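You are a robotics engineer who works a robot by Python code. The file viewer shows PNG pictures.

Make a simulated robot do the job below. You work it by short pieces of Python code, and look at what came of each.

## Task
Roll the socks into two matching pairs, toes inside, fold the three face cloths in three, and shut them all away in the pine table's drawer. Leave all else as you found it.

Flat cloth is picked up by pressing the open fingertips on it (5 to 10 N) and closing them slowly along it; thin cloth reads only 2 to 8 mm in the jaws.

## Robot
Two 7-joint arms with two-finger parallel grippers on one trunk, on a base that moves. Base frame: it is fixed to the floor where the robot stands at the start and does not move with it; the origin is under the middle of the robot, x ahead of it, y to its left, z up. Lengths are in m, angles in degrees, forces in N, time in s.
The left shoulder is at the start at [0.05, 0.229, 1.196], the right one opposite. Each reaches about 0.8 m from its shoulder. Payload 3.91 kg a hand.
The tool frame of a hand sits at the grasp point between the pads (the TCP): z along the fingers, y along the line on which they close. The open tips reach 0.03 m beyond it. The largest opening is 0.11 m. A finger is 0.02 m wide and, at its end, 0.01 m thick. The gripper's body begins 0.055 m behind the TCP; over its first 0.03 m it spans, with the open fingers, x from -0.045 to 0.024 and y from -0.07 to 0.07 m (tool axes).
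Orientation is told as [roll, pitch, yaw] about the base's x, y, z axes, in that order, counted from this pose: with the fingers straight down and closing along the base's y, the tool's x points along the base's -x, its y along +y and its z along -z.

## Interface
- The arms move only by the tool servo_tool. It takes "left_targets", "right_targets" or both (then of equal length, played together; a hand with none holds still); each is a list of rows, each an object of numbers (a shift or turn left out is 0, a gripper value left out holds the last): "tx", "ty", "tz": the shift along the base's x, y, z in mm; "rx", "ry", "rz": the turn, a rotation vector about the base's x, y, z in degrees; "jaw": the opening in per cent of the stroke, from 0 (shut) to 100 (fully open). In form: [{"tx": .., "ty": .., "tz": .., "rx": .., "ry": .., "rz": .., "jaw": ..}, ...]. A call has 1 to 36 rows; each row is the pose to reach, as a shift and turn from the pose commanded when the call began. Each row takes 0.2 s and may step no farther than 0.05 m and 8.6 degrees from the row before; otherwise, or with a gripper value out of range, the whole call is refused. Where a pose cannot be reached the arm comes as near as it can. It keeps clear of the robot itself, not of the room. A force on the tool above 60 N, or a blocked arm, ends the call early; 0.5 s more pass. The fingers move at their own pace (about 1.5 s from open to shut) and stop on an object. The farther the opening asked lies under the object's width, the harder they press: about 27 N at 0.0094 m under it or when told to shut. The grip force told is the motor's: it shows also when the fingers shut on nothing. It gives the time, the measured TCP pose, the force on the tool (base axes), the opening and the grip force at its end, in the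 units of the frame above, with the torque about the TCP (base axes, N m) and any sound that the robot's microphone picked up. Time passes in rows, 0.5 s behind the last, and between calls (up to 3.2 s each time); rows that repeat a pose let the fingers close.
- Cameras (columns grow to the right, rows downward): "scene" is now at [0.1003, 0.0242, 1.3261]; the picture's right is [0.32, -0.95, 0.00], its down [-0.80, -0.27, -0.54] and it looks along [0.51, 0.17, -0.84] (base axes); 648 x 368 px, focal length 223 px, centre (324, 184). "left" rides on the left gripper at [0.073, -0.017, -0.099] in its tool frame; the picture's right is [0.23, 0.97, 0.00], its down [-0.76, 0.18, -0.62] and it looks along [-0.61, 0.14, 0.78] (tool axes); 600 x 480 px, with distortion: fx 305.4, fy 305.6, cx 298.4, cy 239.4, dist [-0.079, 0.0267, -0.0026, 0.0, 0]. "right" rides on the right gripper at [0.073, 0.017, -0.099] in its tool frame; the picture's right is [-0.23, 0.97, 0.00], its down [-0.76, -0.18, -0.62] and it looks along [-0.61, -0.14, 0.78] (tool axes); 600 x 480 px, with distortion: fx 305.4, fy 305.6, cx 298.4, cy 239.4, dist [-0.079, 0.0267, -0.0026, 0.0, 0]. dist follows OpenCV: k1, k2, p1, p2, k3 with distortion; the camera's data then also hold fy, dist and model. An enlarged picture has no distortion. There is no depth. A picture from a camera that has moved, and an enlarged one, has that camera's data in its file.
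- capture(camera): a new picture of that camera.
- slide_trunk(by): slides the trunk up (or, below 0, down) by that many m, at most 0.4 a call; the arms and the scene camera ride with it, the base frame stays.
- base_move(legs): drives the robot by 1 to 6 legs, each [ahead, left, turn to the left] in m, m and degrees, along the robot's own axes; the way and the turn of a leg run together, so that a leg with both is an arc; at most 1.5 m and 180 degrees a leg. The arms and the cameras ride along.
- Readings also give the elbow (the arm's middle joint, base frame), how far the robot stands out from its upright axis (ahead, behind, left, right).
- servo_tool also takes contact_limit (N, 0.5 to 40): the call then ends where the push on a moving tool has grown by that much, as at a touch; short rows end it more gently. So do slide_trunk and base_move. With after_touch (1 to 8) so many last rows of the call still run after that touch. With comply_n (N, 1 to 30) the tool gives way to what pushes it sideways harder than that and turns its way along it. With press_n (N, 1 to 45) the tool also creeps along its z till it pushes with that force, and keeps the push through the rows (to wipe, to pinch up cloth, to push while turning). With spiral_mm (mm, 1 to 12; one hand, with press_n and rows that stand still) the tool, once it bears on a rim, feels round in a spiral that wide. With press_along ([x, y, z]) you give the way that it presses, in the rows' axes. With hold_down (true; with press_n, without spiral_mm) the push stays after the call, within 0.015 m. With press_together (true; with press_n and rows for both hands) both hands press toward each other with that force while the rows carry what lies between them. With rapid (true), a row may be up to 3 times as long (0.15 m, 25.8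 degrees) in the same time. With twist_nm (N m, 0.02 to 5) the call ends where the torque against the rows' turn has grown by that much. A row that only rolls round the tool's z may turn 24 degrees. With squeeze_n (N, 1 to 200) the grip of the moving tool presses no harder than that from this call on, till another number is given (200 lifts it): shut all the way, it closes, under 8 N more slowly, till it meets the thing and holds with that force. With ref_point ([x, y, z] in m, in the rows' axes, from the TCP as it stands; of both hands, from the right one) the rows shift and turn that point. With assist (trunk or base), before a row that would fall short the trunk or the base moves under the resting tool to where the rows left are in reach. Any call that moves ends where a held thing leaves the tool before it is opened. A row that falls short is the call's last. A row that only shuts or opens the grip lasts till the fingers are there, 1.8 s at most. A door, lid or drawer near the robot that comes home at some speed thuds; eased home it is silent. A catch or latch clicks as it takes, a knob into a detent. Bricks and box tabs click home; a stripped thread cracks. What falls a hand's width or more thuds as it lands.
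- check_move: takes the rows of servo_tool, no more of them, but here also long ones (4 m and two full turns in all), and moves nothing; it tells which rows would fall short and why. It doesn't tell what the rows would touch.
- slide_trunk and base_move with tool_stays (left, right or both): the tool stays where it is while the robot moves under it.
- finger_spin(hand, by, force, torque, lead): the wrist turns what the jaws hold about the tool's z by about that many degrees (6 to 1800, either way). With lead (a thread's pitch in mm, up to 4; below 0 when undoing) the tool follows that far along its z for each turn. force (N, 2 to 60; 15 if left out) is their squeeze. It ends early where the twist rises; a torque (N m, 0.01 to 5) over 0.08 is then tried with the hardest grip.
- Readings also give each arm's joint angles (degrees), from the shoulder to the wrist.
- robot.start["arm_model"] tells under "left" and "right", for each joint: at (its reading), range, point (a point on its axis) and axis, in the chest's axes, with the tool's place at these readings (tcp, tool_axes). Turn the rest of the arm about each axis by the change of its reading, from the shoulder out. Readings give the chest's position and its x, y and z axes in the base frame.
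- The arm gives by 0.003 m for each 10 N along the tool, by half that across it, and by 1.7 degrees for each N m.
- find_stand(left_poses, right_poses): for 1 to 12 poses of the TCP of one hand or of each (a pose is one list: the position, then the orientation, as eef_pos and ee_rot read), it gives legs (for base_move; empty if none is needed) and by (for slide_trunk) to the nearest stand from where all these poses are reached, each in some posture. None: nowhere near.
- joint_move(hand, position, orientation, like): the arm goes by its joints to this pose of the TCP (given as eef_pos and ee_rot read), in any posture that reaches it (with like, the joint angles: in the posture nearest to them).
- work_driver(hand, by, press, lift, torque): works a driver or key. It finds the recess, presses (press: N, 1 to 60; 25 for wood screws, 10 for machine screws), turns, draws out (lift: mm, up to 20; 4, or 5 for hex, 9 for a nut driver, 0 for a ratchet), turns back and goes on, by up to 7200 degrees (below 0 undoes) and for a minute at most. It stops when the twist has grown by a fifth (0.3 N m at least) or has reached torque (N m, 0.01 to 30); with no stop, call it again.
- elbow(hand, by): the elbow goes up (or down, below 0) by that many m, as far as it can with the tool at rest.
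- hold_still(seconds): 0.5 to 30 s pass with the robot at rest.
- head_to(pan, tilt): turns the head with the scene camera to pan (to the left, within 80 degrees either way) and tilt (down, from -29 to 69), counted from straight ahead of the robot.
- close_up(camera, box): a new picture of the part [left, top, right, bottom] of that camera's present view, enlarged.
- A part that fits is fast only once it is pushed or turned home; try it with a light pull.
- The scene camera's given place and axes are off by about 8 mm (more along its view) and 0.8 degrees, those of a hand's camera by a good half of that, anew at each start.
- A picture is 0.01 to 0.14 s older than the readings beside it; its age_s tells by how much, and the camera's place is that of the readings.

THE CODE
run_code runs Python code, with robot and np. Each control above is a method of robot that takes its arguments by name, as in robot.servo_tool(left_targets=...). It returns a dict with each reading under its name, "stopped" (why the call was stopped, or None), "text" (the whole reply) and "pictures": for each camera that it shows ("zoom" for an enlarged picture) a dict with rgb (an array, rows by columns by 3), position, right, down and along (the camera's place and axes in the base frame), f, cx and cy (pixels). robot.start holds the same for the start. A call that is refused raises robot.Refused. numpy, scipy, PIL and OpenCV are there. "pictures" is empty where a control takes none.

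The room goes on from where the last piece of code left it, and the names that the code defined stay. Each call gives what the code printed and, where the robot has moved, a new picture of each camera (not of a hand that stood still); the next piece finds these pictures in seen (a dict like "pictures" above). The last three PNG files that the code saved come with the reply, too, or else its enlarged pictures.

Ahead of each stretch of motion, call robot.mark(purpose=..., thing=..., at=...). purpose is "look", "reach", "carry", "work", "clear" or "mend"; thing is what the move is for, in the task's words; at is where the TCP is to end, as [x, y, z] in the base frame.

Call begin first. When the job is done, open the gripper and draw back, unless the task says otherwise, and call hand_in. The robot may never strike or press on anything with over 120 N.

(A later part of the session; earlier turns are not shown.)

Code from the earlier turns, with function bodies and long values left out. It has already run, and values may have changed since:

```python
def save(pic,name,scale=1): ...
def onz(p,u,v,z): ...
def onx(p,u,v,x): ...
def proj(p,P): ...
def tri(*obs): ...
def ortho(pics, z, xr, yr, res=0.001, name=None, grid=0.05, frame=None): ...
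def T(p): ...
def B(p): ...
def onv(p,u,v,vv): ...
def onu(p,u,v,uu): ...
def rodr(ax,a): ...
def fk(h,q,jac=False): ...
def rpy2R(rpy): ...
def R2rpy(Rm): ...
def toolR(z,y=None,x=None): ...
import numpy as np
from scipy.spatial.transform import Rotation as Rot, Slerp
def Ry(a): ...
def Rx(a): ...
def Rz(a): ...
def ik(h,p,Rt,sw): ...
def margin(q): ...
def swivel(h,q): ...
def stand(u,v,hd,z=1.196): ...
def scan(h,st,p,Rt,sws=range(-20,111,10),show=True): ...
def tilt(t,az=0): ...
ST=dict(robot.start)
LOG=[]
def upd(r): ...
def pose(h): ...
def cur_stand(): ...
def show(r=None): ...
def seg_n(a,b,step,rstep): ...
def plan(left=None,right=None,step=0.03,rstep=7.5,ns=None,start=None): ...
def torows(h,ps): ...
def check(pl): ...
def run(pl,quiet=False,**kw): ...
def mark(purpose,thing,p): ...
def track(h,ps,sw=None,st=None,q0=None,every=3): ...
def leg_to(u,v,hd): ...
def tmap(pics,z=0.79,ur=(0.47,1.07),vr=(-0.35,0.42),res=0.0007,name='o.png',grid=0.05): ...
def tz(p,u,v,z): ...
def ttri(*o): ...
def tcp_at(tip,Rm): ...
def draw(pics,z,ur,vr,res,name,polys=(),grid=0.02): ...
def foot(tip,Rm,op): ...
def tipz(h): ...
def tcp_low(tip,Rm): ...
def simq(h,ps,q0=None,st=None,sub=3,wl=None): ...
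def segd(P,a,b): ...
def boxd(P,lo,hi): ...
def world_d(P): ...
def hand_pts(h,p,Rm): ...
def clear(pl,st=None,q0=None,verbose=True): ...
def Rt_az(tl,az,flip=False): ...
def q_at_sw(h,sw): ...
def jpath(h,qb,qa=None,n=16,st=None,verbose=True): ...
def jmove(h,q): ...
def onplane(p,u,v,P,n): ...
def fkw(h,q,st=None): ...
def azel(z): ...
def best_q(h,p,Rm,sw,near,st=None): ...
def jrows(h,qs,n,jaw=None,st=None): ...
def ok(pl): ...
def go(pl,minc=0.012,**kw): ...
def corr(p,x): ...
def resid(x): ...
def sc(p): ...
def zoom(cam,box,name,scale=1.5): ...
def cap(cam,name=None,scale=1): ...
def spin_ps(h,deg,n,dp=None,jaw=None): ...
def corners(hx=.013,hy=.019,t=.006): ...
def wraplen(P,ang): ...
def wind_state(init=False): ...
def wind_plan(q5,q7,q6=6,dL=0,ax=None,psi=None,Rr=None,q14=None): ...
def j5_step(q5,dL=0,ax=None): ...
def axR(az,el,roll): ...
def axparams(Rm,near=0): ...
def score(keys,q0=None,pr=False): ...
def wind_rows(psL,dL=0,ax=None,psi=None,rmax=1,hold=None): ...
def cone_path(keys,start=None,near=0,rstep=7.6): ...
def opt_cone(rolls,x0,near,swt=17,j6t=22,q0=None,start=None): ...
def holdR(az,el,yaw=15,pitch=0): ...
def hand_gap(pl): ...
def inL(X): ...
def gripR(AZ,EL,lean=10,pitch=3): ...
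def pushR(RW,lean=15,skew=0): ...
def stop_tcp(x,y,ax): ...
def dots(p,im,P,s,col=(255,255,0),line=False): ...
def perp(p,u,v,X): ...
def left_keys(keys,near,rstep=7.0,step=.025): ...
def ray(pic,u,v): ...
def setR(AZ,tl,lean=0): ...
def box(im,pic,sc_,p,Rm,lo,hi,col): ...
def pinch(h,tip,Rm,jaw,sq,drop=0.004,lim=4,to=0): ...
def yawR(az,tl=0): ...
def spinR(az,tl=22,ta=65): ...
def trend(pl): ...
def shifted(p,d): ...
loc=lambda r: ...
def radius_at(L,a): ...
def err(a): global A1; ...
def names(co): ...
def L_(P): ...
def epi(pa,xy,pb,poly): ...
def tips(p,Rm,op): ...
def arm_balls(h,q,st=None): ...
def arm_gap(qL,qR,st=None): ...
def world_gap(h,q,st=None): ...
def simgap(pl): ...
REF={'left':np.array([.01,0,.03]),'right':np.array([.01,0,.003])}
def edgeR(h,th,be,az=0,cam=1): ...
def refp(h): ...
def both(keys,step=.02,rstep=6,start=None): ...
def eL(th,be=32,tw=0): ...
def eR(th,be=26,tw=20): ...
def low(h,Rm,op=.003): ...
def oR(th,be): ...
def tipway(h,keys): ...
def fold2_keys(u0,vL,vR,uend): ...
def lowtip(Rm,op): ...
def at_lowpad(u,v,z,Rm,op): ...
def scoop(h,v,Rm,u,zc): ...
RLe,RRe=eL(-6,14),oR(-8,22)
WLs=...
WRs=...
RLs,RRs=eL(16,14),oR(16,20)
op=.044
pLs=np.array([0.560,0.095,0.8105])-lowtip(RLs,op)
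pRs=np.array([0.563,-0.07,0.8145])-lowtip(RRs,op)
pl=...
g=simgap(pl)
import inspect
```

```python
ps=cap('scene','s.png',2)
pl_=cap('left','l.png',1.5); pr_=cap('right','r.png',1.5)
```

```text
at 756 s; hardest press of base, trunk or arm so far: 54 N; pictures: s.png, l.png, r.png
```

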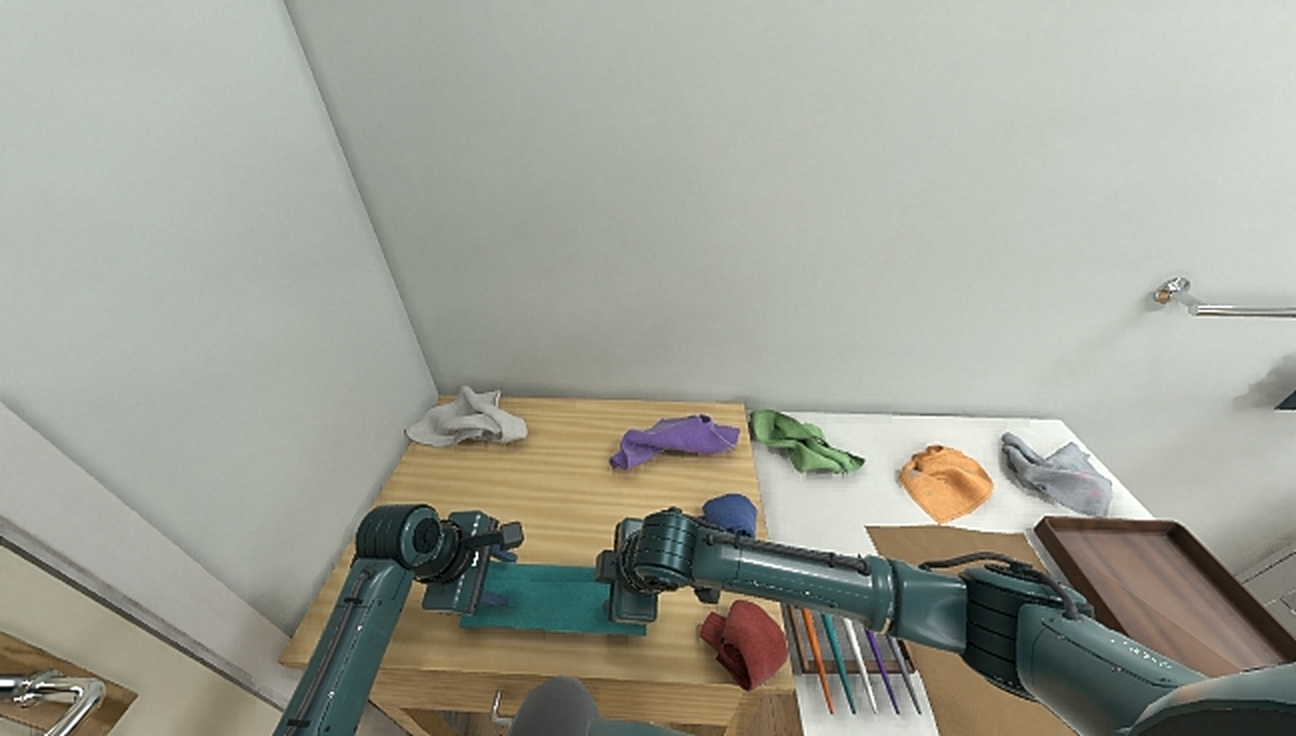

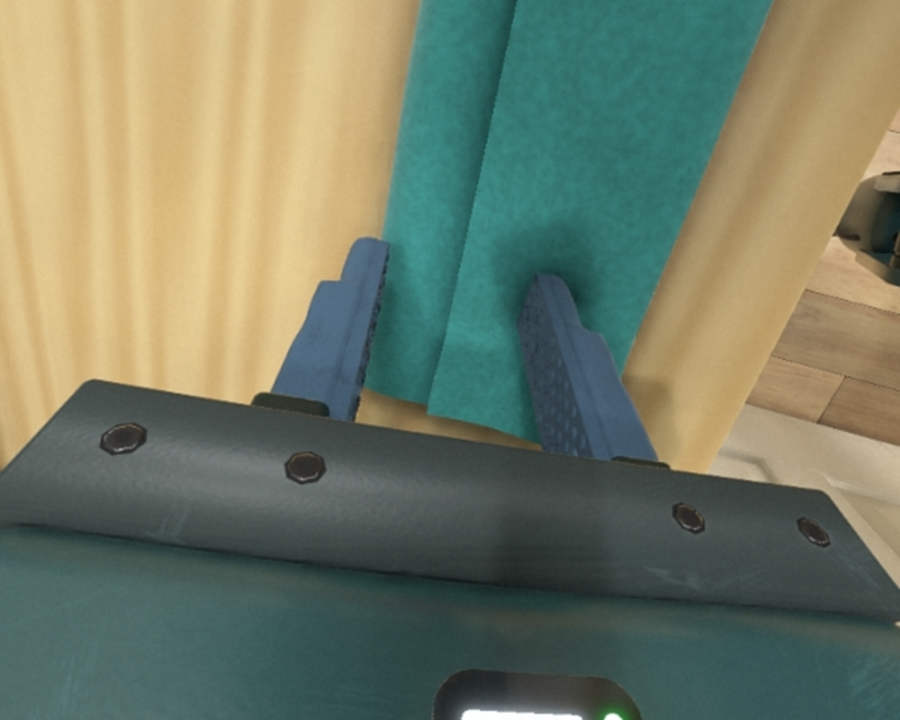

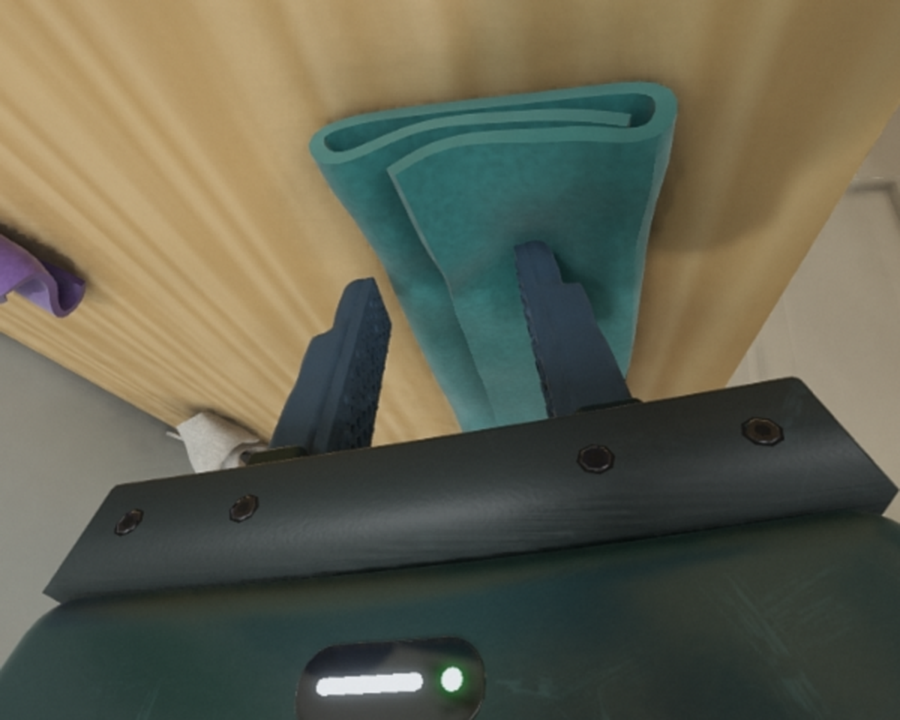

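```python
zp=zoom('scene',[285,190,393,251],'zp.png',2)
zg=zoom('scene',[185,178,283,234],'zg.png',2)
```

```text
at 756 s; hardest press of base, trunk or arm so far: 54 N; pictures: zp.png, zg.png
```

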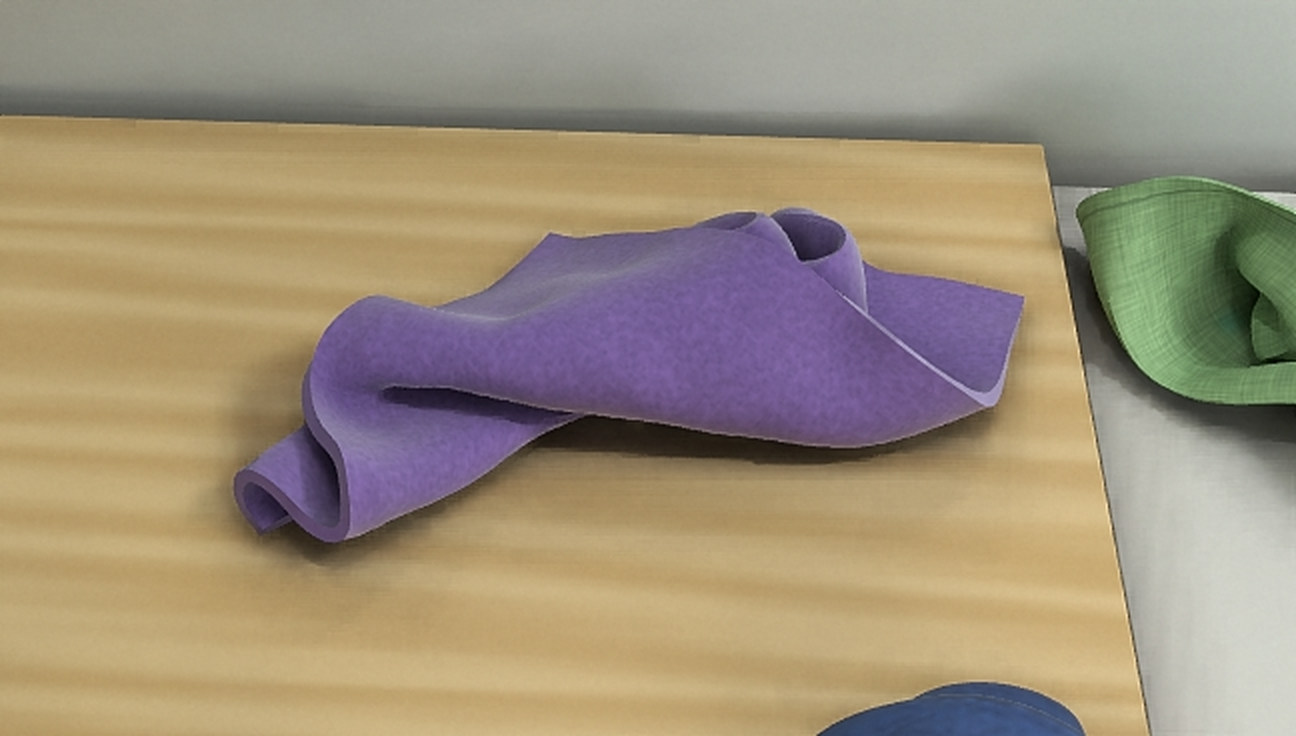

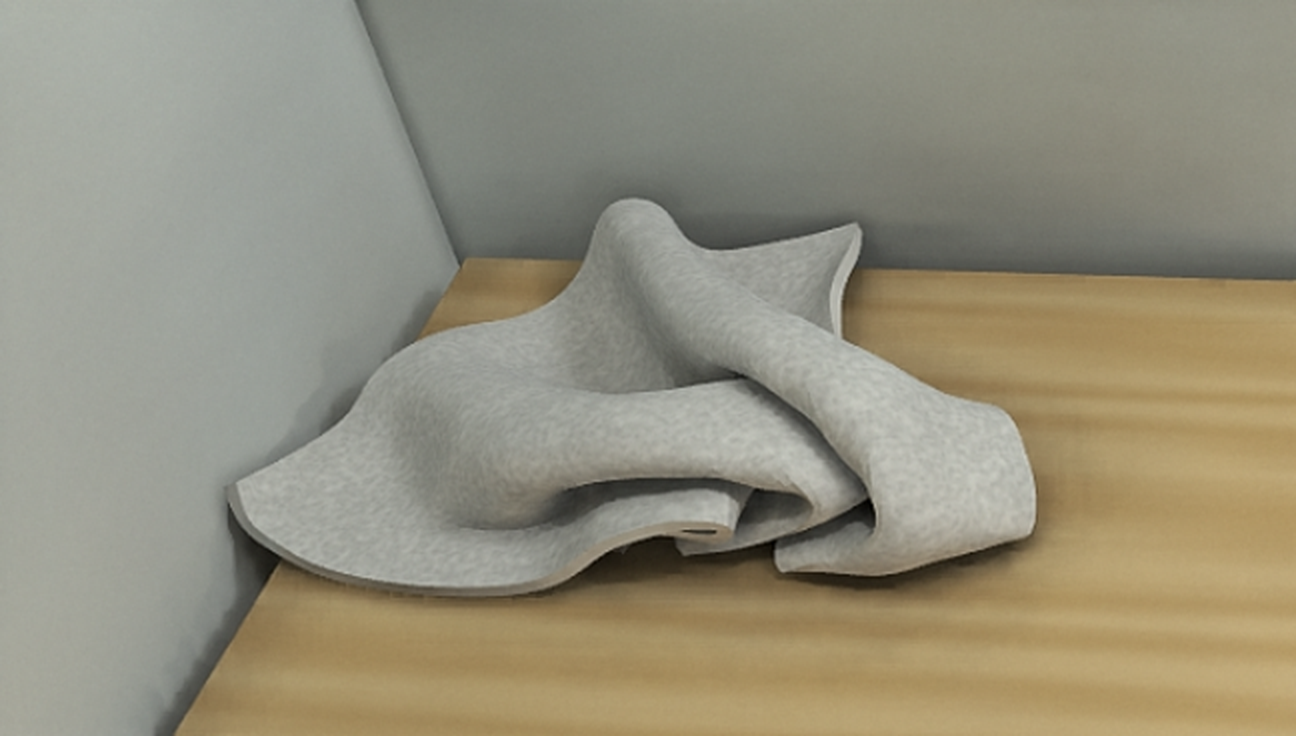

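```python
for nm,xy,z in (('P1 tip',(262,533),.802),('ridge top',(255,468),.825),('valley bottom',(330,541),.803),('ridge far',(305,425),.825),('valley far',(540,440),.803)):
    print(nm,np.round(tz(zp,xy[0]/2,xy[1]/2,z),3))
def simfrom(pl,q0):
    return clear(pl,q0=q0)
qL=np.array(ST['left_joint angles']); qR=np.array(ST['right_joint angles'])
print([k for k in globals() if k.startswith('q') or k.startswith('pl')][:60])
print(LOG[-1] if isinstance(LOG,list) and LOG else type(LOG), len(LOG))
```

```text
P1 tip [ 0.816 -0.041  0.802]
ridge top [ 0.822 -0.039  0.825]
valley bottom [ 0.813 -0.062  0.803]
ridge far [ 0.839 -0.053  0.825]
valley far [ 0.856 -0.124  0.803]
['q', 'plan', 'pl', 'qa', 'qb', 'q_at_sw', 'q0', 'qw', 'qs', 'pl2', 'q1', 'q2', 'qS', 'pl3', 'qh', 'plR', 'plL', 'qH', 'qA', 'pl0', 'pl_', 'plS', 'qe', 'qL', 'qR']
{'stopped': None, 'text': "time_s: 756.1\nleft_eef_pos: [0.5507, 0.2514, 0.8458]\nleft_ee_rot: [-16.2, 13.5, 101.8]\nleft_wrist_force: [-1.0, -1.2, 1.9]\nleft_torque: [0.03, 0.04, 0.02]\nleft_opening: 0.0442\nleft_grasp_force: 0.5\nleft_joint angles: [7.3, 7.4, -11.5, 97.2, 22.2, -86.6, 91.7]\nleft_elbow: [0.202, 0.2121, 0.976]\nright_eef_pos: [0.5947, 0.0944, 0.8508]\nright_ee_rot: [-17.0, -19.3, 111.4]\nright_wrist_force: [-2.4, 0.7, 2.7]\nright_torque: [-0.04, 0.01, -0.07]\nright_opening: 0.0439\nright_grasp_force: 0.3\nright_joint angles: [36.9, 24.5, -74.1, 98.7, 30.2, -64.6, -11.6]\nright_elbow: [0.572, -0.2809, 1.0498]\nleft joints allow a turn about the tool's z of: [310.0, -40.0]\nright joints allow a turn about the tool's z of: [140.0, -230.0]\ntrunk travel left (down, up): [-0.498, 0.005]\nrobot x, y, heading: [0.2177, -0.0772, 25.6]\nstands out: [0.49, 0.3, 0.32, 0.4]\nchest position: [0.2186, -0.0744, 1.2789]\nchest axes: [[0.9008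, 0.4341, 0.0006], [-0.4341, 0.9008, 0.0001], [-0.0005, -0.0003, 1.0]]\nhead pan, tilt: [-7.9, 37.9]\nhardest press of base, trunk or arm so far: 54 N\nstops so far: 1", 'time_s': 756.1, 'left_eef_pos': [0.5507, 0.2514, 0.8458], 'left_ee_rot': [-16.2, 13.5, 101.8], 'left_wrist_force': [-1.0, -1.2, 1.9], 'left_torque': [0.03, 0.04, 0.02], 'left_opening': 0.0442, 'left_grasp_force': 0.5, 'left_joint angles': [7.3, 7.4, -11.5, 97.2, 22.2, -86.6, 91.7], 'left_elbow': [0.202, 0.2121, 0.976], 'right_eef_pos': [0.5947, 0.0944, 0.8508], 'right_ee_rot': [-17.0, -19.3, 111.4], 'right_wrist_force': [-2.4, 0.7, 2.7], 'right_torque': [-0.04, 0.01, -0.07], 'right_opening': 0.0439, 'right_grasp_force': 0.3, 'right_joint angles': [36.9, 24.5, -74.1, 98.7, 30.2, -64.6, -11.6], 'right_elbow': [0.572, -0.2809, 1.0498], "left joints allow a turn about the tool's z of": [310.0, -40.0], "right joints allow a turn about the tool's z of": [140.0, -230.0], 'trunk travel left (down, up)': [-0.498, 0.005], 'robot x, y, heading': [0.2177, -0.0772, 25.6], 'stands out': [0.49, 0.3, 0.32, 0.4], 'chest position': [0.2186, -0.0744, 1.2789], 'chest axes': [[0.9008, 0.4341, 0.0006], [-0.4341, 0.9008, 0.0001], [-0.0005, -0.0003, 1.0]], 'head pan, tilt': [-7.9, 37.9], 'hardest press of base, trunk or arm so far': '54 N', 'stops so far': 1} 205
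at 756 s; hardest press of base, trunk or arm so far: 54 N; pictures: none, as the robot has not moved
```

```python
for i,r in enumerate(LOG[-42:]):
    if 'left_eef_pos' not in r or 'right_eef_pos' not in r: continue
    print(len(LOG)-42+i, r['time_s'],'L',np.round(T(r['left_eef_pos']),3),'%.3f'%r['left_opening'],np.round(r['left_joint angles']).astype(int),'R',np.round(T(r['right_eef_pos']),3),'%.3f'%r['right_opening'],np.round(r['right_joint angles']).astype(int), 'z%.3f'%r['chest position'][2], 'STOP' if r['stopped'] else '')
import glob,os
fs=sorted(glob.glob('*.png'),key=os.path.getmtime); print(os.getcwd(),fs[-60:])
```

```text
163 609.2 L [ 0.715 -0.127  1.036] 0.004 [ 18   2 -34  82 -60  23  -4] R [ 0.697 -0.125  1.169] 0.006 [  28   42  -35  121 -137   25    3] z1.278 
164 611.6 L [ 0.719 -0.114  1.06 ] 0.004 [ 18   3 -35  81 -36  23  33] R [ 0.68  -0.093  1.16 ] 0.006 [ 54  51 -65 115 -99  12 -28] z1.278 
165 614.3 L [ 0.731 -0.087  1.078] 0.004 [ 19   3 -35  82 -10  22  76] R [ 0.709 -0.087  1.163] 0.006 [ 54  45 -58 105 -72  26 -63] z1.278 
166 617.3 L [ 0.74  -0.072  1.079] 0.004 [ 18   2 -35  81   5  22  94] R [ 0.733 -0.118  1.13 ] 0.006 [ 45  42 -47  94 -58  39 -86] z1.278 
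167 620.4 L [ 0.739 -0.069  1.082] 0.004 [ 17   1 -32  81  -2  22  82] R [ 0.732 -0.189  1.118] 0.054 [ 38  50 -40  94 -50  46 -93] z1.278 
168 625.4 L [ 0.7   -0.075  0.959] 0.004 [ 10   7 -38  84   7   7  92] R [ 0.736 -0.092  1.059] 0.093 [  77   15  -74   68 -100   95   87] z1.278 
169 633.6 L [ 0.7   -0.074  0.959] 0.004 [ 10   7 -38  84   7   7  92] R [ 0.75  -0.075  0.972] 0.075 [  71   10  -77   56 -104   85   81] z1.278 
170 638.5 L [ 0.699 -0.075  0.958] 0.004 [ 10   7 -38  84   7   7  92] R [ 0.74  -0.092  0.972] 0.031 [  70   14  -78   63 -104   85   83] z1.278 
171 641.1 L [ 0.694 -0.071  0.958] 0.007 [  9   8 -38  86   7   6  92] R [ 0.74  -0.093  0.972] 0.020 [  70   14  -78   63 -104   85   83] z1.278 
172 644.8 L [ 0.685 -0.066  0.957] 0.007 [  7   9 -37  88   5   6  88] R [ 0.74  -0.093  0.972] 0.017 [  70   14  -78   63 -104   85   84] z1.278 
173 647.9 L [ 0.635 -0.042  0.953] 0.007 [ -2  15 -35  97   0   7  81] R [ 0.74  -0.093  0.972] 0.017 [  70   14  -78   63 -104   85   83] z1.278 
174 652.0 L [ 0.635 -0.042  0.953] 0.007 [ -2  15 -35  97   0   7  81] R [ 0.722 -0.243  0.847] 0.016 [ 32  43 -54  71 -69  44  10] z1.278 
175 655.1 L [ 0.635 -0.042  0.953] 0.007 [ -2  15 -35  97   0   7  81] R [ 0.722 -0.246  0.84 ] 0.016 [ 31  42 -53  70 -68  44   8] z1.278 
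176 659.4 L [ 0.635 -0.041  0.953] 0.007 [ -2  15 -35  97   0   7  81] R [ 0.772 -0.247  0.952] 0.055 [ 50  47 -61  77 -81  54  34] z1.278 
177 663.3 L [0.732 0.109 0.861] 0.049 [ 11  -3  -5  82   9 -41 145] R [ 0.773 -0.247  0.952] 0.055 [ 50  47 -61  77 -81  54  33] z1.279 
178 665.2 L [0.777 0.096 0.843] 0.049 [ 20  -6  -5  66   8 -34 144] R [ 0.773 -0.247  0.952] 0.055 [ 50  47 -61  77 -81  54  33] z1.279 
179 668.7 L [0.776 0.096 0.843] 0.003 [ 20  -6  -5  66   8 -34 144] R [ 0.773 -0.247  0.952] 0.055 [ 50  47 -61  77 -81  54  33] z1.279 
180 672.6 L [0.7   0.085 1.171] 0.003 [ 43  20 -23 113  38 -93 101] R [ 0.7   -0.22   1.021] 0.064 [ 17  54 -36 105 -65  25 -65] z1.278 
181 679.6 L [0.757 0.038 1.178] 0.003 [ 44  -8 -21 101  -6 -96 156] R [ 0.645 -0.135  1.   ] 0.055 [ 20  48 -61 113 -72 -16 -66] z1.279 
182 684.8 L [ 0.817 -0.042  1.184] 0.003 [ 53 -17 -24  78 -11 -87 163] R [ 0.694 -0.103  1.042] 0.110 [  26   23  -64  110  -49  -68 -102] z1.279 
183 689.9 L [ 0.817 -0.042  1.183] 0.003 [ 53 -17 -24  78 -11 -87 163] R [ 0.773 -0.08   1.04 ] 0.110 [ 34  17 -61  93 -45 -59 -99] z1.279 
184 693.2 L [ 0.817 -0.042  1.183] 0.003 [ 53 -17 -24  78 -11 -87 163] R [ 0.78  -0.08   1.039] 0.044 [ 34  16 -61  92 -45 -59 -98] z1.279 
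185 696.6 L [ 0.817 -0.042  1.183] 0.003 [ 53 -17 -24  78 -11 -87 163] R [ 0.78  -0.079  1.039] 0.003 [ 34  16 -61  92 -45 -59 -98] z1.279 
186 700.7 L [0.626 0.095 1.115] 0.003 [ 21  16  -2 123  53 -93  97] R [ 0.639 -0.081  1.096] 0.003 [  67   34  -80  128   27  -77 -159] z1.278 
187 707.6 L [0.613 0.102 1.005] 0.003 [  9  17  -3 115  52 -85  88] R [ 0.623 -0.077  0.986] 0.003 [  57   34  -88  120   18  -67 -154] z1.278 
188 712.5 L [0.659 0.096 0.842] 0.003 [ 13  11 -13  86  36 -69  83] R [ 0.686 -0.071  0.843] 0.003 [  53   24  -91   86   28  -47 -154] z1.277 
189 714.4 L [0.659 0.096 0.835] 0.003 [ 12  11 -13  85  36 -68  82] R [ 0.686 -0.07   0.839] 0.003 [  52   24  -91   85   27  -46 -153] z1.277 
190 716.9 L [0.545 0.096 0.835] 0.003 [ -9  16  -9 108  36 -68  85] R [ 0.568 -0.071  0.839] 0.003 [  43   27  -94  104   10  -60 -139] z1.277 
191 719.8 L [0.469 0.125 0.888] 0.047 [-32  18   0 129  31 -55  82] R [ 0.499 -0.116  0.898] 0.046 [  28   38  -89  127  -12  -70 -112] z1.277 
192 724.0 L [0.51  0.117 0.851] 0.044 [-20  16  -5 118  31 -60  83] R [ 0.512 -0.087  0.855] 0.043 [  0  20 -59 115 -16 -67 -21] z1.278 
193 725.4 L [0.511 0.117 0.846] 0.043 [-20  16  -5 116  31 -59  82] R [ 0.511 -0.087  0.851] 0.043 [  0  20 -59 114 -17 -66 -20] z1.278 
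194 726.6 L [0.533 0.118 0.846] 0.043 [-16  16  -6 113  31 -60  82] R [ 0.533 -0.087  0.851] 0.043 [  3  20 -57 112 -13 -65 -22] z1.278 
195 733.0 L [0.473 0.12  0.828] 0.009 [-31  16  -4 117  31 -44  76] R [ 0.479 -0.098  0.83 ] 0.009 [ 15  31 -86 112 -28 -62   8] z1.279 
196 735.4 L [0.45  0.122 0.844] 0.066 [-36  17  -2 122  32 -44  76] R [ 0.481 -0.097  0.842] 0.005 [ 17  32 -86 115 -26 -63   8] z1.278 
197 739.7 L [0.456 0.116 0.826] 0.020 [-35  29 -20 105  44  13  63] R [ 0.481 -0.097  0.842] 0.005 [ 17  32 -86 115 -26 -63   8] z1.278 
198 742.3 L [0.462 0.115 0.826] 0.003 [-34  29 -20 104  45  11  63] R [ 0.481 -0.097  0.842] 0.005 [ 17  32 -86 115 -26 -63   8] z1.278 
199 746.0 L [0.593 0.121 0.857] 0.003 [  21    8  -11   82   26 -109   95] R [ 0.596 -0.1    0.861] 0.005 [ 40  27 -66  91  63 -71 -26] z1.279 
200 748.3 L [0.584 0.121 0.858] 0.003 [  19    8  -11   85   26 -110   95] R [ 0.569 -0.099  0.859] 0.005 [ 37  28 -67  97  60 -70 -22] z1.279 
201 751.9 L [0.626 0.133 0.919] 0.044 [  21   10   -8   94   28 -105   94] R [ 0.627 -0.112  0.923] 0.044 [ 44  32 -66 104  54 -71 -20] z1.279 
202 753.7 L [0.582 0.092 0.851] 0.044 [  4   8 -11 102  22 -88  92] R [ 0.585 -0.071  0.855] 0.044 [ 36  25 -75 102  29 -67 -10] z1.279 
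203 754.9 L [0.582 0.093 0.847] 0.044 [  4   8 -11 101  22 -87  92] R [ 0.585 -0.071  0.851] 0.044 [ 36  25 -75 101  29 -65 -10] z1.279 
204 756.1 L [0.598 0.093 0.846] 0.044 [  7   7 -12  97  22 -87  92] R [ 0.598 -0.07   0.851] 0.044 [ 37  24 -74  99  30 -65 -12] z1.279 
/workdir/runs/start0 ['zc.png', 'zd.png', 'ze.png', 'zf.png', 'zh.png', 'zi.png', 'zj.png', 'zk.png', 'zm.png', 'zn.png', 'o3.png', 'o1.png', 'o2.png', 't.png', 'z2.png', 'z3.png', 'z1.png', 's0.png', 'r0.png', 'tmp.png', 'zr2.png', 'zl.png', 'zb.png', 'zr.png', 'l0.png', 'o.png', 'za.png', 'c.png', 'a.png', 'b.png', 's.png', 'l.png', 'r.png', 'zp.png', 'zg.png']
at 756 s; hardest press of base, trunk or arm so far: 54 N; pictures: none, as the robot has not moved
```

```python
q186={'left':np.array(LOG[186]['left_joint angles']),'right':np.array(LOG[186]['right_joint angles'])}
for du in (0,-.02,-.043):
    for vm in (0.0,0.012):
        st0=(np.array([.64,0,1.10]),np.array([0,.143,0]),eL(45),eR(45),0,0)
        pl=both([((.572+du,vm,1.085),(0,.143,0),eL(45),eR(45)),((.572+du,vm,1.058),(0,.143,0),eL(45),eR(45)),((.62+du,vm,1.018),(0,.143,0),eL(45),eR(45)),((.625+du,vm,.99),(0,.143,0),eL(45),eR(45)),((.665+du,vm,.945),(0,.143,0),eL(38,28),eR(38,24,25)),((.70+du,vm,.90),(0,.143,0),eL(30,24),eR(30,22,28))],start=st0)
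        print(du,vm); w,o=clear(pl,q0=q186)
        print('   min wrist u R',min(x[2][0] for x in o['right']).round(3))
```

```text
0 0.0
  left clear (0.048, 'upper', 'lever', 0) margin 9 err 0.001 end q [ 19  10 -11  91  37 -78  86] E [0.31 0.17 1.  ]
  right clear (0.097, 'body', 'table', 18) margin 7 err 0.001 end q [  56   28  -88   94   30  -52 -157] E [ 0.53 -0.43  1.12]
   min wrist u R 0.45
0 0.012
  left clear (0.046, 'upper', 'lever', 1) margin 10 err 0.001 end q [ 20  11 -10  90  38 -79  85] E [0.31 0.18 1.  ]
  right clear (0.097, 'body', 'table', 18) margin 9 err 0.001 end q [  56   26  -88   92   30  -53 -156] E [ 0.54 -0.42  1.12]
   min wrist u R 0.45
-0.02 0.0
  left clear (0.048, 'upper', 'lever', 1) margin 5 err 0.001 end q [ 16  10 -10  96  37 -80  87] E [0.29 0.17 0.99]
  right clear (0.097, 'body', 'table', 19) margin 5 err 0.001 end q [  55   29  -90   98   27  -54 -153] E [ 0.53 -0.44  1.12]
   min wrist u R 0.43
-0.02 0.012
  left clear (0.046, 'upper', 'lever', 1) margin 6 err 0.001 end q [ 16  11  -9  95  38 -80  85] E [0.29 0.18 0.99]
  right clear (0.097, 'body', 'table', 19) margin 6 err 0.001 end q [  56   27  -89   96   27  -55 -153] E [ 0.53 -0.43  1.12]
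   min wrist u R 0.43
-0.043 0.0
  left clear (0.048, 'upper', 'lever', 1) margin 2 err 0.008 end q [ 12  10  -8 101  36 -81  86] E [0.27 0.17 0.98]
  right clear (0.097, 'body', 'table', 20) margin 2 err 0.001 end q [  55   30  -91  102   24  -56 -150] E [ 0.53 -0.44  1.12]
   min wrist u R 0.407
-0.043 0.012
  left clear (0.046, 'upper', 'lever', 1) margin 2 err 0.001 end q [ 12  11  -7 100  38 -81  86] E [0.27 0.18 0.99]
  right clear (0.097, 'body', 'table', 20) margin 4 err 0.001 end q [  55   28  -91  101   24  -57 -149] E [ 0.53 -0.43  1.12]
   min wrist u R 0.407
at 756 s; hardest press of base, trunk or arm so far: 54 N; pictures: none, as the robot has not moved
```

```python
pL,RL=pose('left'); pR,RR=pose('right')
d=np.array([.084,0,0])
pl=plan(left=[(pL+d,RL,40)],right=[(pR+d,RR,40)],step=.011)
simgap(pl)
mark('carry','teal face cloth',pL+d)
r=run(pl,press_n=2.5,press_along=[0,0,-1])
print(tipz('left'),tipz('right'))
```

```text
left clear (0.067, 'body', 'table', 7) margin 27 err 0.000 end q [ 23   4 -12  77  22 -82  89] E [0.33 0.14 1.  ]
  right clear (0.072, 'body', 'table', 0) margin 44 err 0.000 end q [ 44  21 -71  82  41 -59 -24] E [ 0.5  -0.4   1.07]
  arm gap 0.042 at 7
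left p [0.6817 0.093  0.8448] z [ 0.26 -0.24 -0.93] x [-0.07 -0.97  0.24] open 0.0441 grip 0.6 F [-1.4 -2.2  2.6] q [ 23   3 -12  76  22 -82  89] E [0.333 0.142 1.   ] sw 9
right p [ 0.6821 -0.0698  0.8512] z [ 0.26  0.34 -0.9 ] x [ 0.09 -0.94 -0.33] open 0.0439 grip 0.1 F [-2.2  1.5  2.3] q [ 44  21 -71  82  41 -59 -24] E [ 0.502 -0.401  1.069] sw 60
t 758.2 chest [ 0.1903 -0.1308  1.2789] hd [0.2177, -0.0772, 25.6] out [0.57, 0.3, 0.3, 0.39]
  > left joints allow a turn about the tool's z of: [290.0, -70.0]
  > right joints allow a turn about the tool's z of: [180.0, -200.0]
  > hardest press of base, trunk or arm so far: 54 N
  > stops so far: 1
0.8058328367118901 0.812073692395111
at 758 s; hardest press of base, trunk or arm so far: 54 N; pictures: scene, right, left
```

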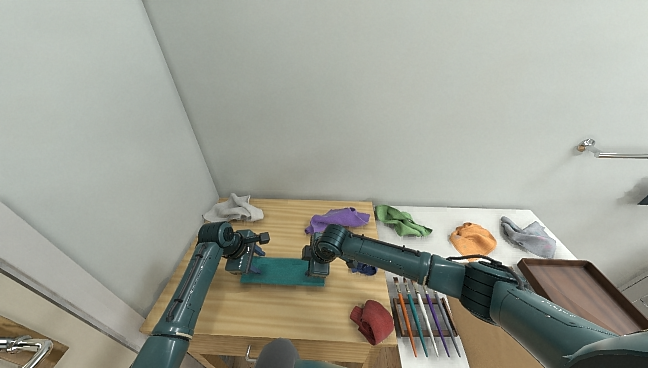

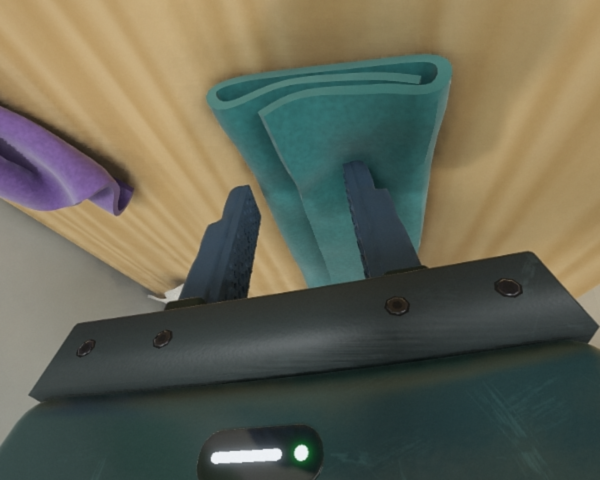

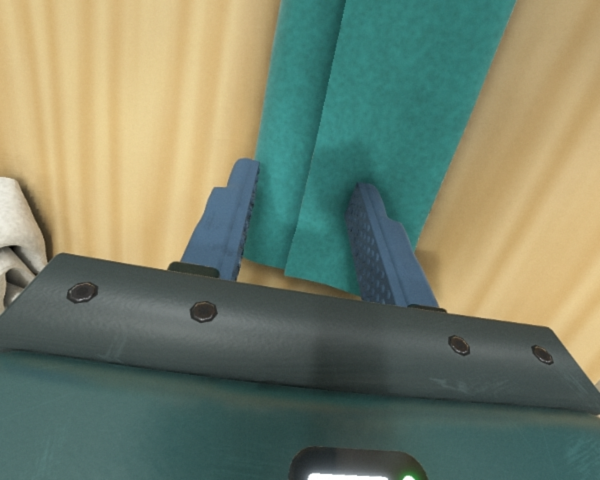

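```python
zr=zoom('right',[0,100,160,228],'zr.png',2)
zs=zoom('scene',[296,205,350,236],'zs.png',2)
```

```text
at 758 s; hardest press of base, trunk or arm so far: 54 N; pictures: zr.png, zs.png
```

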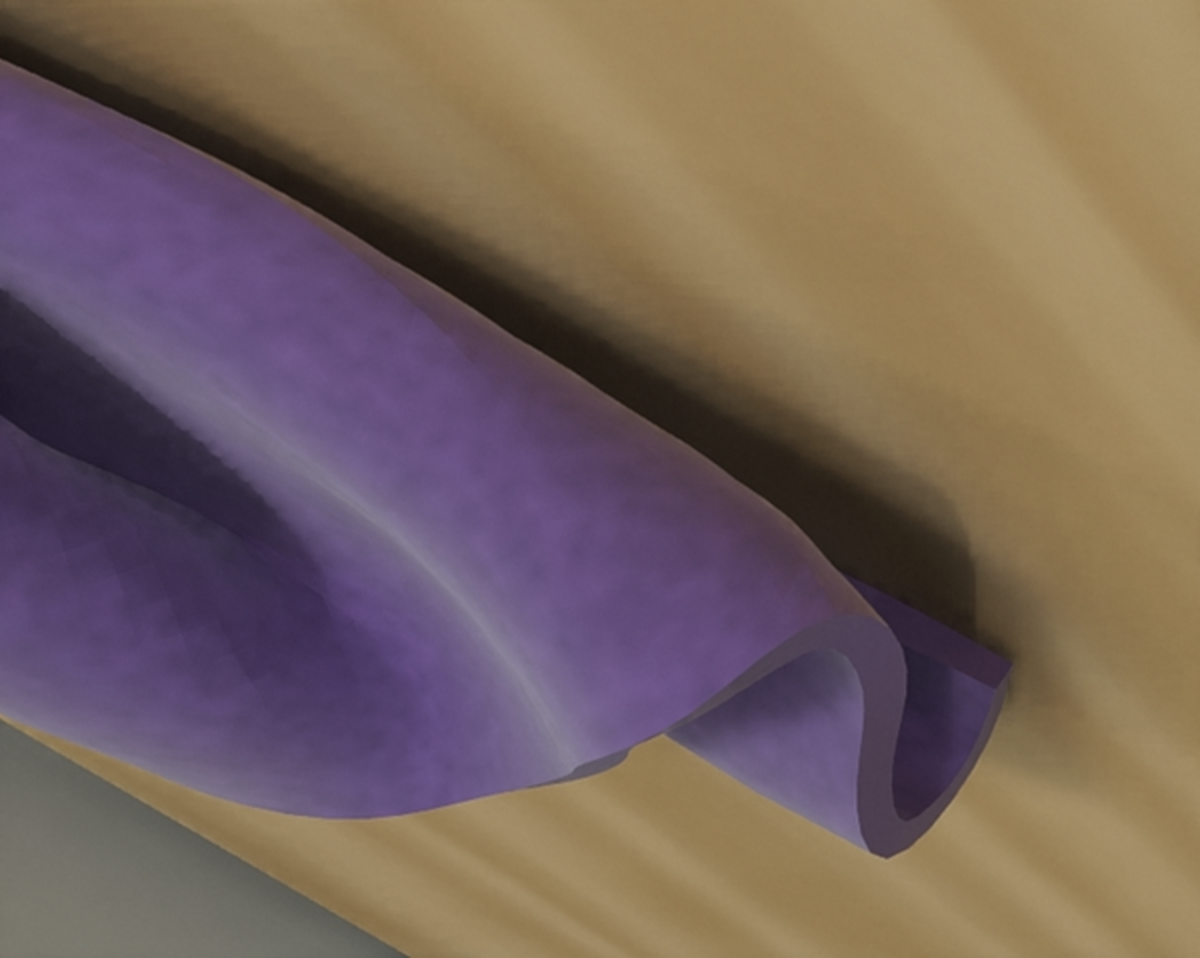

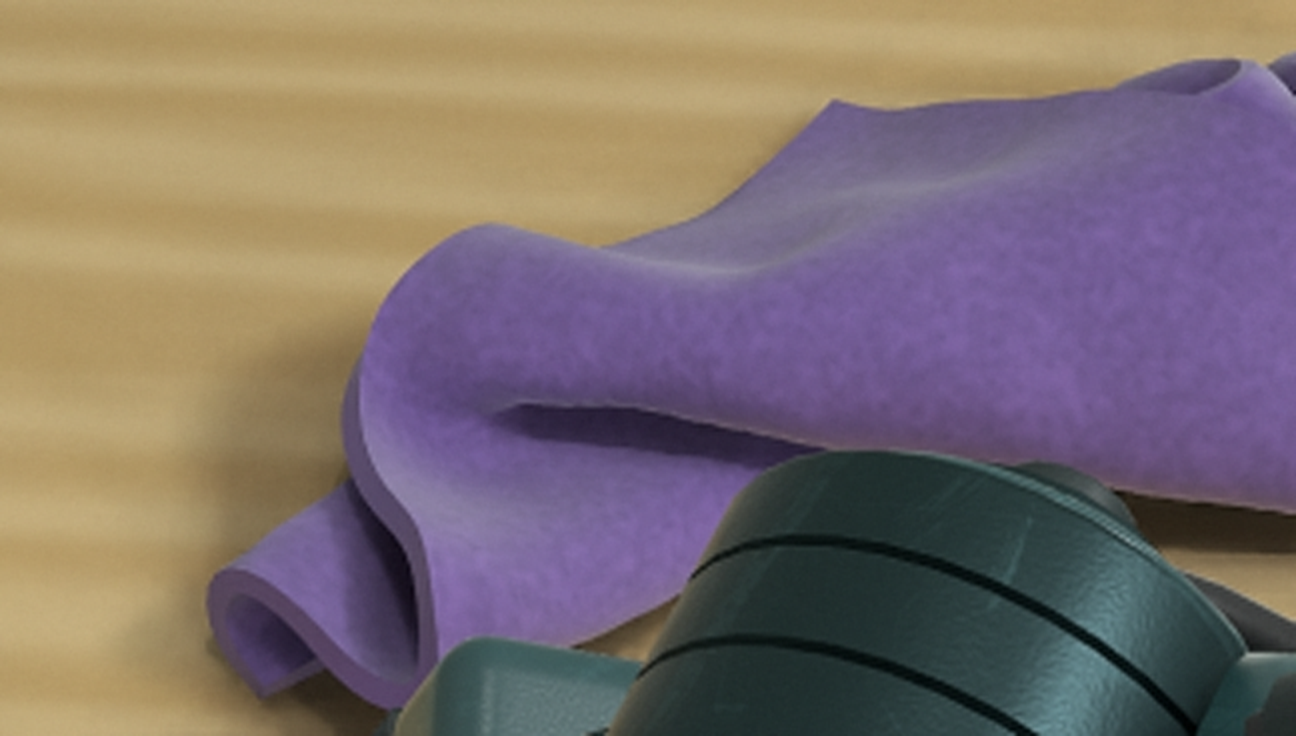

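```python
print('corner',ttri((zs,262/2,697/2),(zr,1012/2,665/2)), np.round(tz(zr,1012/2,665/2,.802),3), np.round(tz(zs,262/2,697/2,.802),3))
print('edge on', np.round(tz(zr,840/2,572/2,.802),3), np.round(tz(zs,320/2,670/2,.802),3))
ps_poly=[(262,697),(225,650),(208,605),(215,572),(240,568),(285,595),(340,655),(385,690)]
for xy in [(1000,715),(970,775),(930,830),(887,857),(858,838),(862,690)]:
    print(xy,epi(zr,np.array(xy)/2,zs,np.array(ps_poly)/2))
print('ridge far',ttri((zs,348/2,482/2),(zr,665/2,735/2)))
print('valley',ttri((zp,335/2,541/2),(zr,885/2,625/2)))
for xy in [(665,735),(570,775)]:
    print(xy,epi(zr,np.array(xy)/2,zs,np.array([(435,660),(428,560),(400,495),(368,440),(358,370),(390,290)])/2))
```

```text
corner (array([ 0.8135, -0.042 ,  0.8066]), np.float64(0.0014)) [ 0.823 -0.036  0.802] [ 0.816 -0.041  0.802]
edge on [ 0.832 -0.05   0.802] [ 0.821 -0.049  0.802]
(1000, 715) (array([ 0.8245, -0.0333,  0.8064]), np.float64(0.0))
(970, 775) (array([ 0.8252, -0.0323,  0.8133]), np.float64(0.0))
(930, 830) (array([ 0.8237, -0.0344,  0.8215]), np.float64(0.0))
(887, 857) (array([ 0.8114, -0.0461,  0.8321]), np.float64(0.0004))
(858, 838) (array([ 0.8151, -0.0454,  0.8297]), np.float64(0.0015))
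(862, 690) (array([ 0.8297, -0.0429,  0.8109]), np.float64(0.0007))
ridge far (array([ 0.8393, -0.0521,  0.8237]), np.float64(0.0009))
valley (array([ 0.7996, -0.0655,  0.8215]), np.float64(0.0008))
(665, 735) (array([ 0.8137, -0.0674,  0.8348]), np.float64(0.0001))
(570, 775) (array([ 0.8351, -0.0589,  0.8333]), np.float64(0.0))
at 758 s; hardest press of base, trunk or arm so far: 54 N; pictures: none, as the robot has not moved
```

```python
pL,RL=pose('left'); pR,RR=pose('right')
print(axparams(RL,450),axparams(RR,250))
for roll in (525,540,550):
    print(roll,np.round(axR(-38,-42,roll).T,2))
Rg=axR(-38,-42,530)
ax=np.array([np.cos(np.radians(-38)),np.sin(np.radians(-38)),0]); nl=np.array([-ax[1],ax[0],0])
tip=np.array([.820,-.045,.812])+nl*.011
pre=tcp_at(tip,Rg)-ax*.035+[0,0,.02]
Rw=axR(15,-20,190)
def mid(Ra,Rb,f): return Rot.from_rotvec(Rot.from_matrix(Rb@Ra.T).as_rotvec()*f).as_matrix()@Ra
pl=plan(left=[(pL+[0,0,.035],RL,35),((.73,.07,.895),mid(RL,Rg,.5),25),(pre,Rg,20)],right=[(pR+[0,-.005,.04],RR,45),((.675,-.14,.955),mid(RR,Rw,.5),70),((.67,-.19,1.0),Rw,90)])
simgap(pl); print(hand_gap(pl)); _=check(pl); print(pre)
```

```text
(np.float64(-43.25305452180971), np.float64(-69.11677502153779), np.float64(491.27325511661775)) (np.float64(53.2889712566408), np.float64(-64.62455713882535), np.float64(399.53439961544365))
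525 [[ 0.35 -0.6   0.72]
 [-0.73 -0.65 -0.19]
 [ 0.59 -0.46 -0.67]]
540 [[ 0.53 -0.41  0.74]
 [-0.62 -0.79 -0.  ]
 [ 0.59 -0.46 -0.67]]
550 [[ 0.63 -0.27  0.73]
 [-0.51 -0.85  0.13]
 [ 0.59 -0.46 -0.67]]
  left clear (0.046, 'body', 'table', 19) margin 9 err 0.000 end q [ 29 -14   4  56  26 -53 111] E [0.37 0.06 1.03]
  right clear (0.093, 'body', 'table', 0) margin 21 err 0.001 end q [  73   43 -119  123  -18  -79  -78] E [ 0.54 -0.5   1.2 ]
  arm gap 0.044 at 0
hand gap 0.059 0
0.059186812087605976
20 rows; every row is in reach
[ 0.7816 -0.0011  0.8521]
at 758 s; hardest press of base, trunk or arm so far: 54 N; pictures: scene
```

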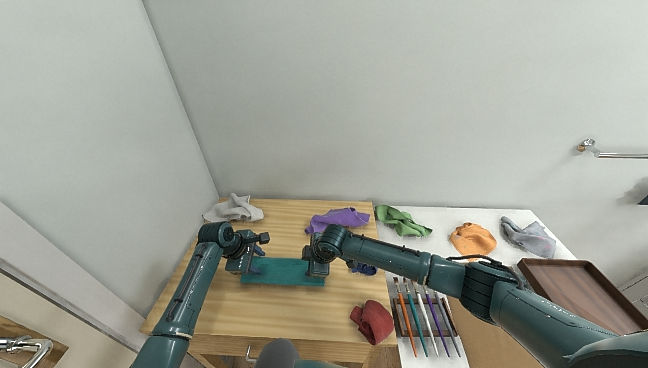

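```python
Rg=axR(-38,-42,548)
pre=tcp_at(tip,Rg)-ax*.035+[0,0,.02]
for Rw,pw in ((axR(15,-20,190),(.70,-.19,1.0)),(axR(25,-15,200),(.72,-.19,1.02)),(axR(5,-10,200),(.72,-.2,1.02))):
    pl=plan(left=[(pL+[0,0,.035],RL,35),((.73,.07,.895),mid(RL,Rg,.5),25),(pre,Rg,20)],right=[(pR+[0,-.005,.04],RR,45),((.70,-.15,.955),mid(RR,Rw,.5),70),(pw,Rw,90)])
    w,o=clear(pl)
    q0={h:o[h][-1][0] for h in o}
    p2=plan(right=[((.694,-.103,1.042),axR(10,-3,180),100),((.78,-.08,1.04),axR(10,-3,180),100)],start={'right':(np.array(pw),Rw)})
    w,o2=clear(p2,q0=q0)
    p3=plan(left=[(tcp_at(tip,Rg)+ax*.012,Rg,20)],start={'left':(pre,Rg)}); clear(p3,q0=q0)
    print()
```

```text
left clear (0.048, 'body', 'table', 19) margin 7 err 0.000 end q [ 29 -16   9  56  23 -55 126] E [0.38 0.05 1.03]
  right clear (0.093, 'body', 'table', 0) margin 25 err 0.001 end q [  72   43 -115  119  -17  -73  -80] E [ 0.53 -0.51  1.2 ]
  right clear (0.173, 'body', 'table', 0) margin 23 err 0.001 end q [  69   21 -105   92  -24  -78  -69] E [ 0.57 -0.39  1.17]
  left clear (0.028, 'body', 'table', 1) margin 7 err 0.001 end q [ 43 -16  11  28  26 -40 122] E [0.43 0.06 1.07]

  left clear (0.048, 'body', 'table', 21) margin 7 err 0.000 end q [ 29 -16   9  56  23 -55 126] E [0.38 0.05 1.03]
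  right clear (0.093, 'body', 'table', 0) margin 27 err 0.001 end q [  76   48 -117  117  -26  -59  -86] E [ 0.52 -0.53  1.22]
  right clear (0.175, 'body', 'table', 0) margin 24 err 0.001 end q [  66   21 -102   92  -26  -77  -71] E [ 0.56 -0.39  1.15]
  left clear (0.028, 'body', 'table', 1) margin 7 err 0.001 end q [ 43 -16  11  28  26 -40 122] E [0.43 0.06 1.07]

  left clear (0.048, 'body', 'table', 21) margin 7 err 0.000 end q [ 29 -16   9  56  23 -55 126] E [0.38 0.05 1.03]
  right clear (0.093, 'body', 'table', 0) margin 21 err 0.001 end q [  80   35 -126  114  -17  -89  -77] E [ 0.56 -0.46  1.22]
  right clear (0.172, 'body', 'table', 0) margin 19 err 0.001 end q [  75   18 -114   92  -18  -80  -62] E [ 0.58 -0.38  1.19]
  left clear (0.028, 'body', 'table', 1) margin 7 err 0.001 end q [ 43 -16  11  28  26 -40 122] E [0.43 0.06 1.07]
at 758 s; hardest press of base, trunk or arm so far: 54 N; pictures: none, as the robot has not moved
```

```python
Rw=axR(15,-20,190); pw=(.70,-.19,1.0)
pl=plan(left=[(pL+[0,0,.035],RL,35),((.73,.07,.895),mid(RL,Rg,.5),25),(pre,Rg,20)],right=[(pR+[0,-.005,.04],RR,45),((.70,-.15,.955),mid(RR,Rw,.5),70),(pw,Rw,90)])
simgap(pl)
mark('reach','purple face cloth',tcp_at(tip,Rg))
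r=go(pl)
```

```text
left clear (0.048, 'body', 'table', 19) margin 7 err 0.000 end q [ 29 -16   9  56  23 -55 126] E [0.38 0.05 1.03]
  right clear (0.093, 'body', 'table', 0) margin 25 err 0.001 end q [  72   43 -115  119  -17  -73  -80] E [ 0.53 -0.51  1.2 ]
  arm gap 0.044 at 0
  left clear (0.048, 'body', 'table', 19) margin 7 err 0.000 end q [ 29 -16   9  56  23 -55 126] E [0.38 0.05 1.03]
  right clear (0.093, 'body', 'table', 0) margin 25 err 0.001 end q [  72   43 -115  119  -17  -73  -80] E [ 0.53 -0.51  1.2 ]
20 rows; every row is in reach
left p [ 0.7813 -0.0016  0.8515] z [ 0.59 -0.46 -0.67] x [ 0.61 -0.3   0.74] open 0.0211 grip 0.2 F [-0.4 -1.4 -1. ] q [ 29 -13   3  56  26 -53 130] E [0.373 0.062 1.023] sw -16
right p [ 0.7012 -0.1908  0.9982] z [ 0.91  0.25 -0.34] x [0.27 0.25 0.93] open 0.0998 grip 0.0 F [-1.8  1.8 -1.9] q [  72   44 -115  118  -18  -72  -80] E [ 0.534 -0.507  1.196] sw 99
t 762.8 chest [ 0.1909 -0.1305  1.2784] hd [0.2177, -0.0772, 25.6] out [0.64, 0.3, 0.3, 0.5]
  > left joints allow a turn about the tool's z of: [350.0, -50.0]
  > right joints allow a turn about the tool's z of: [350.0, -120.0]
  > hardest press of base, trunk or arm so far: 54 N
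  > stops so far: 1
at 763 s; hardest press of base, trunk or arm so far: 54 N; pictures: scene, right, left
```

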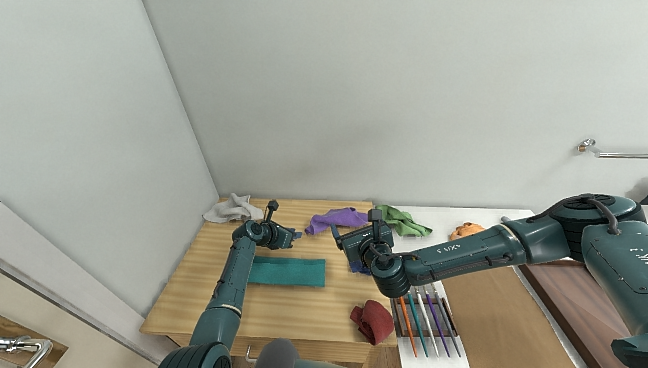

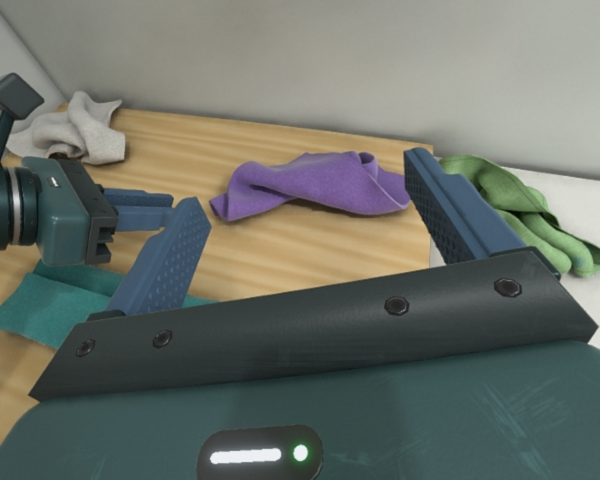

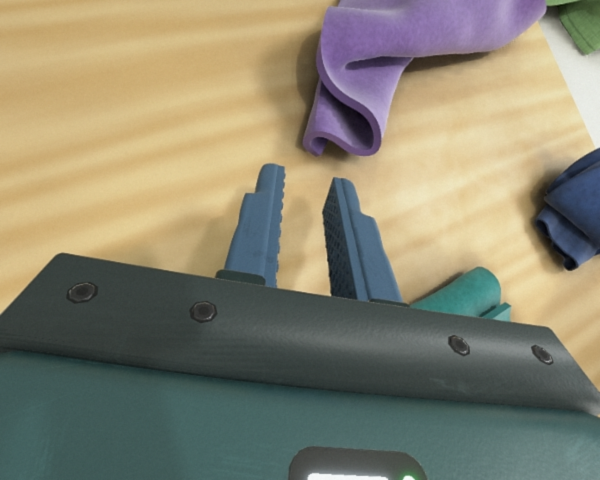

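```python
zl=zoom('left',[245,60,420,200],'zl.png',2)
zs=zoom('scene',[286,212,340,243],'zs.png',2)
zr=zoom('right',[130,150,290,278],'zr.png',2)
```

```text
at 763 s; hardest press of base, trunk or arm so far: 54 N; pictures: zl.png, zs.png, zr.png
```

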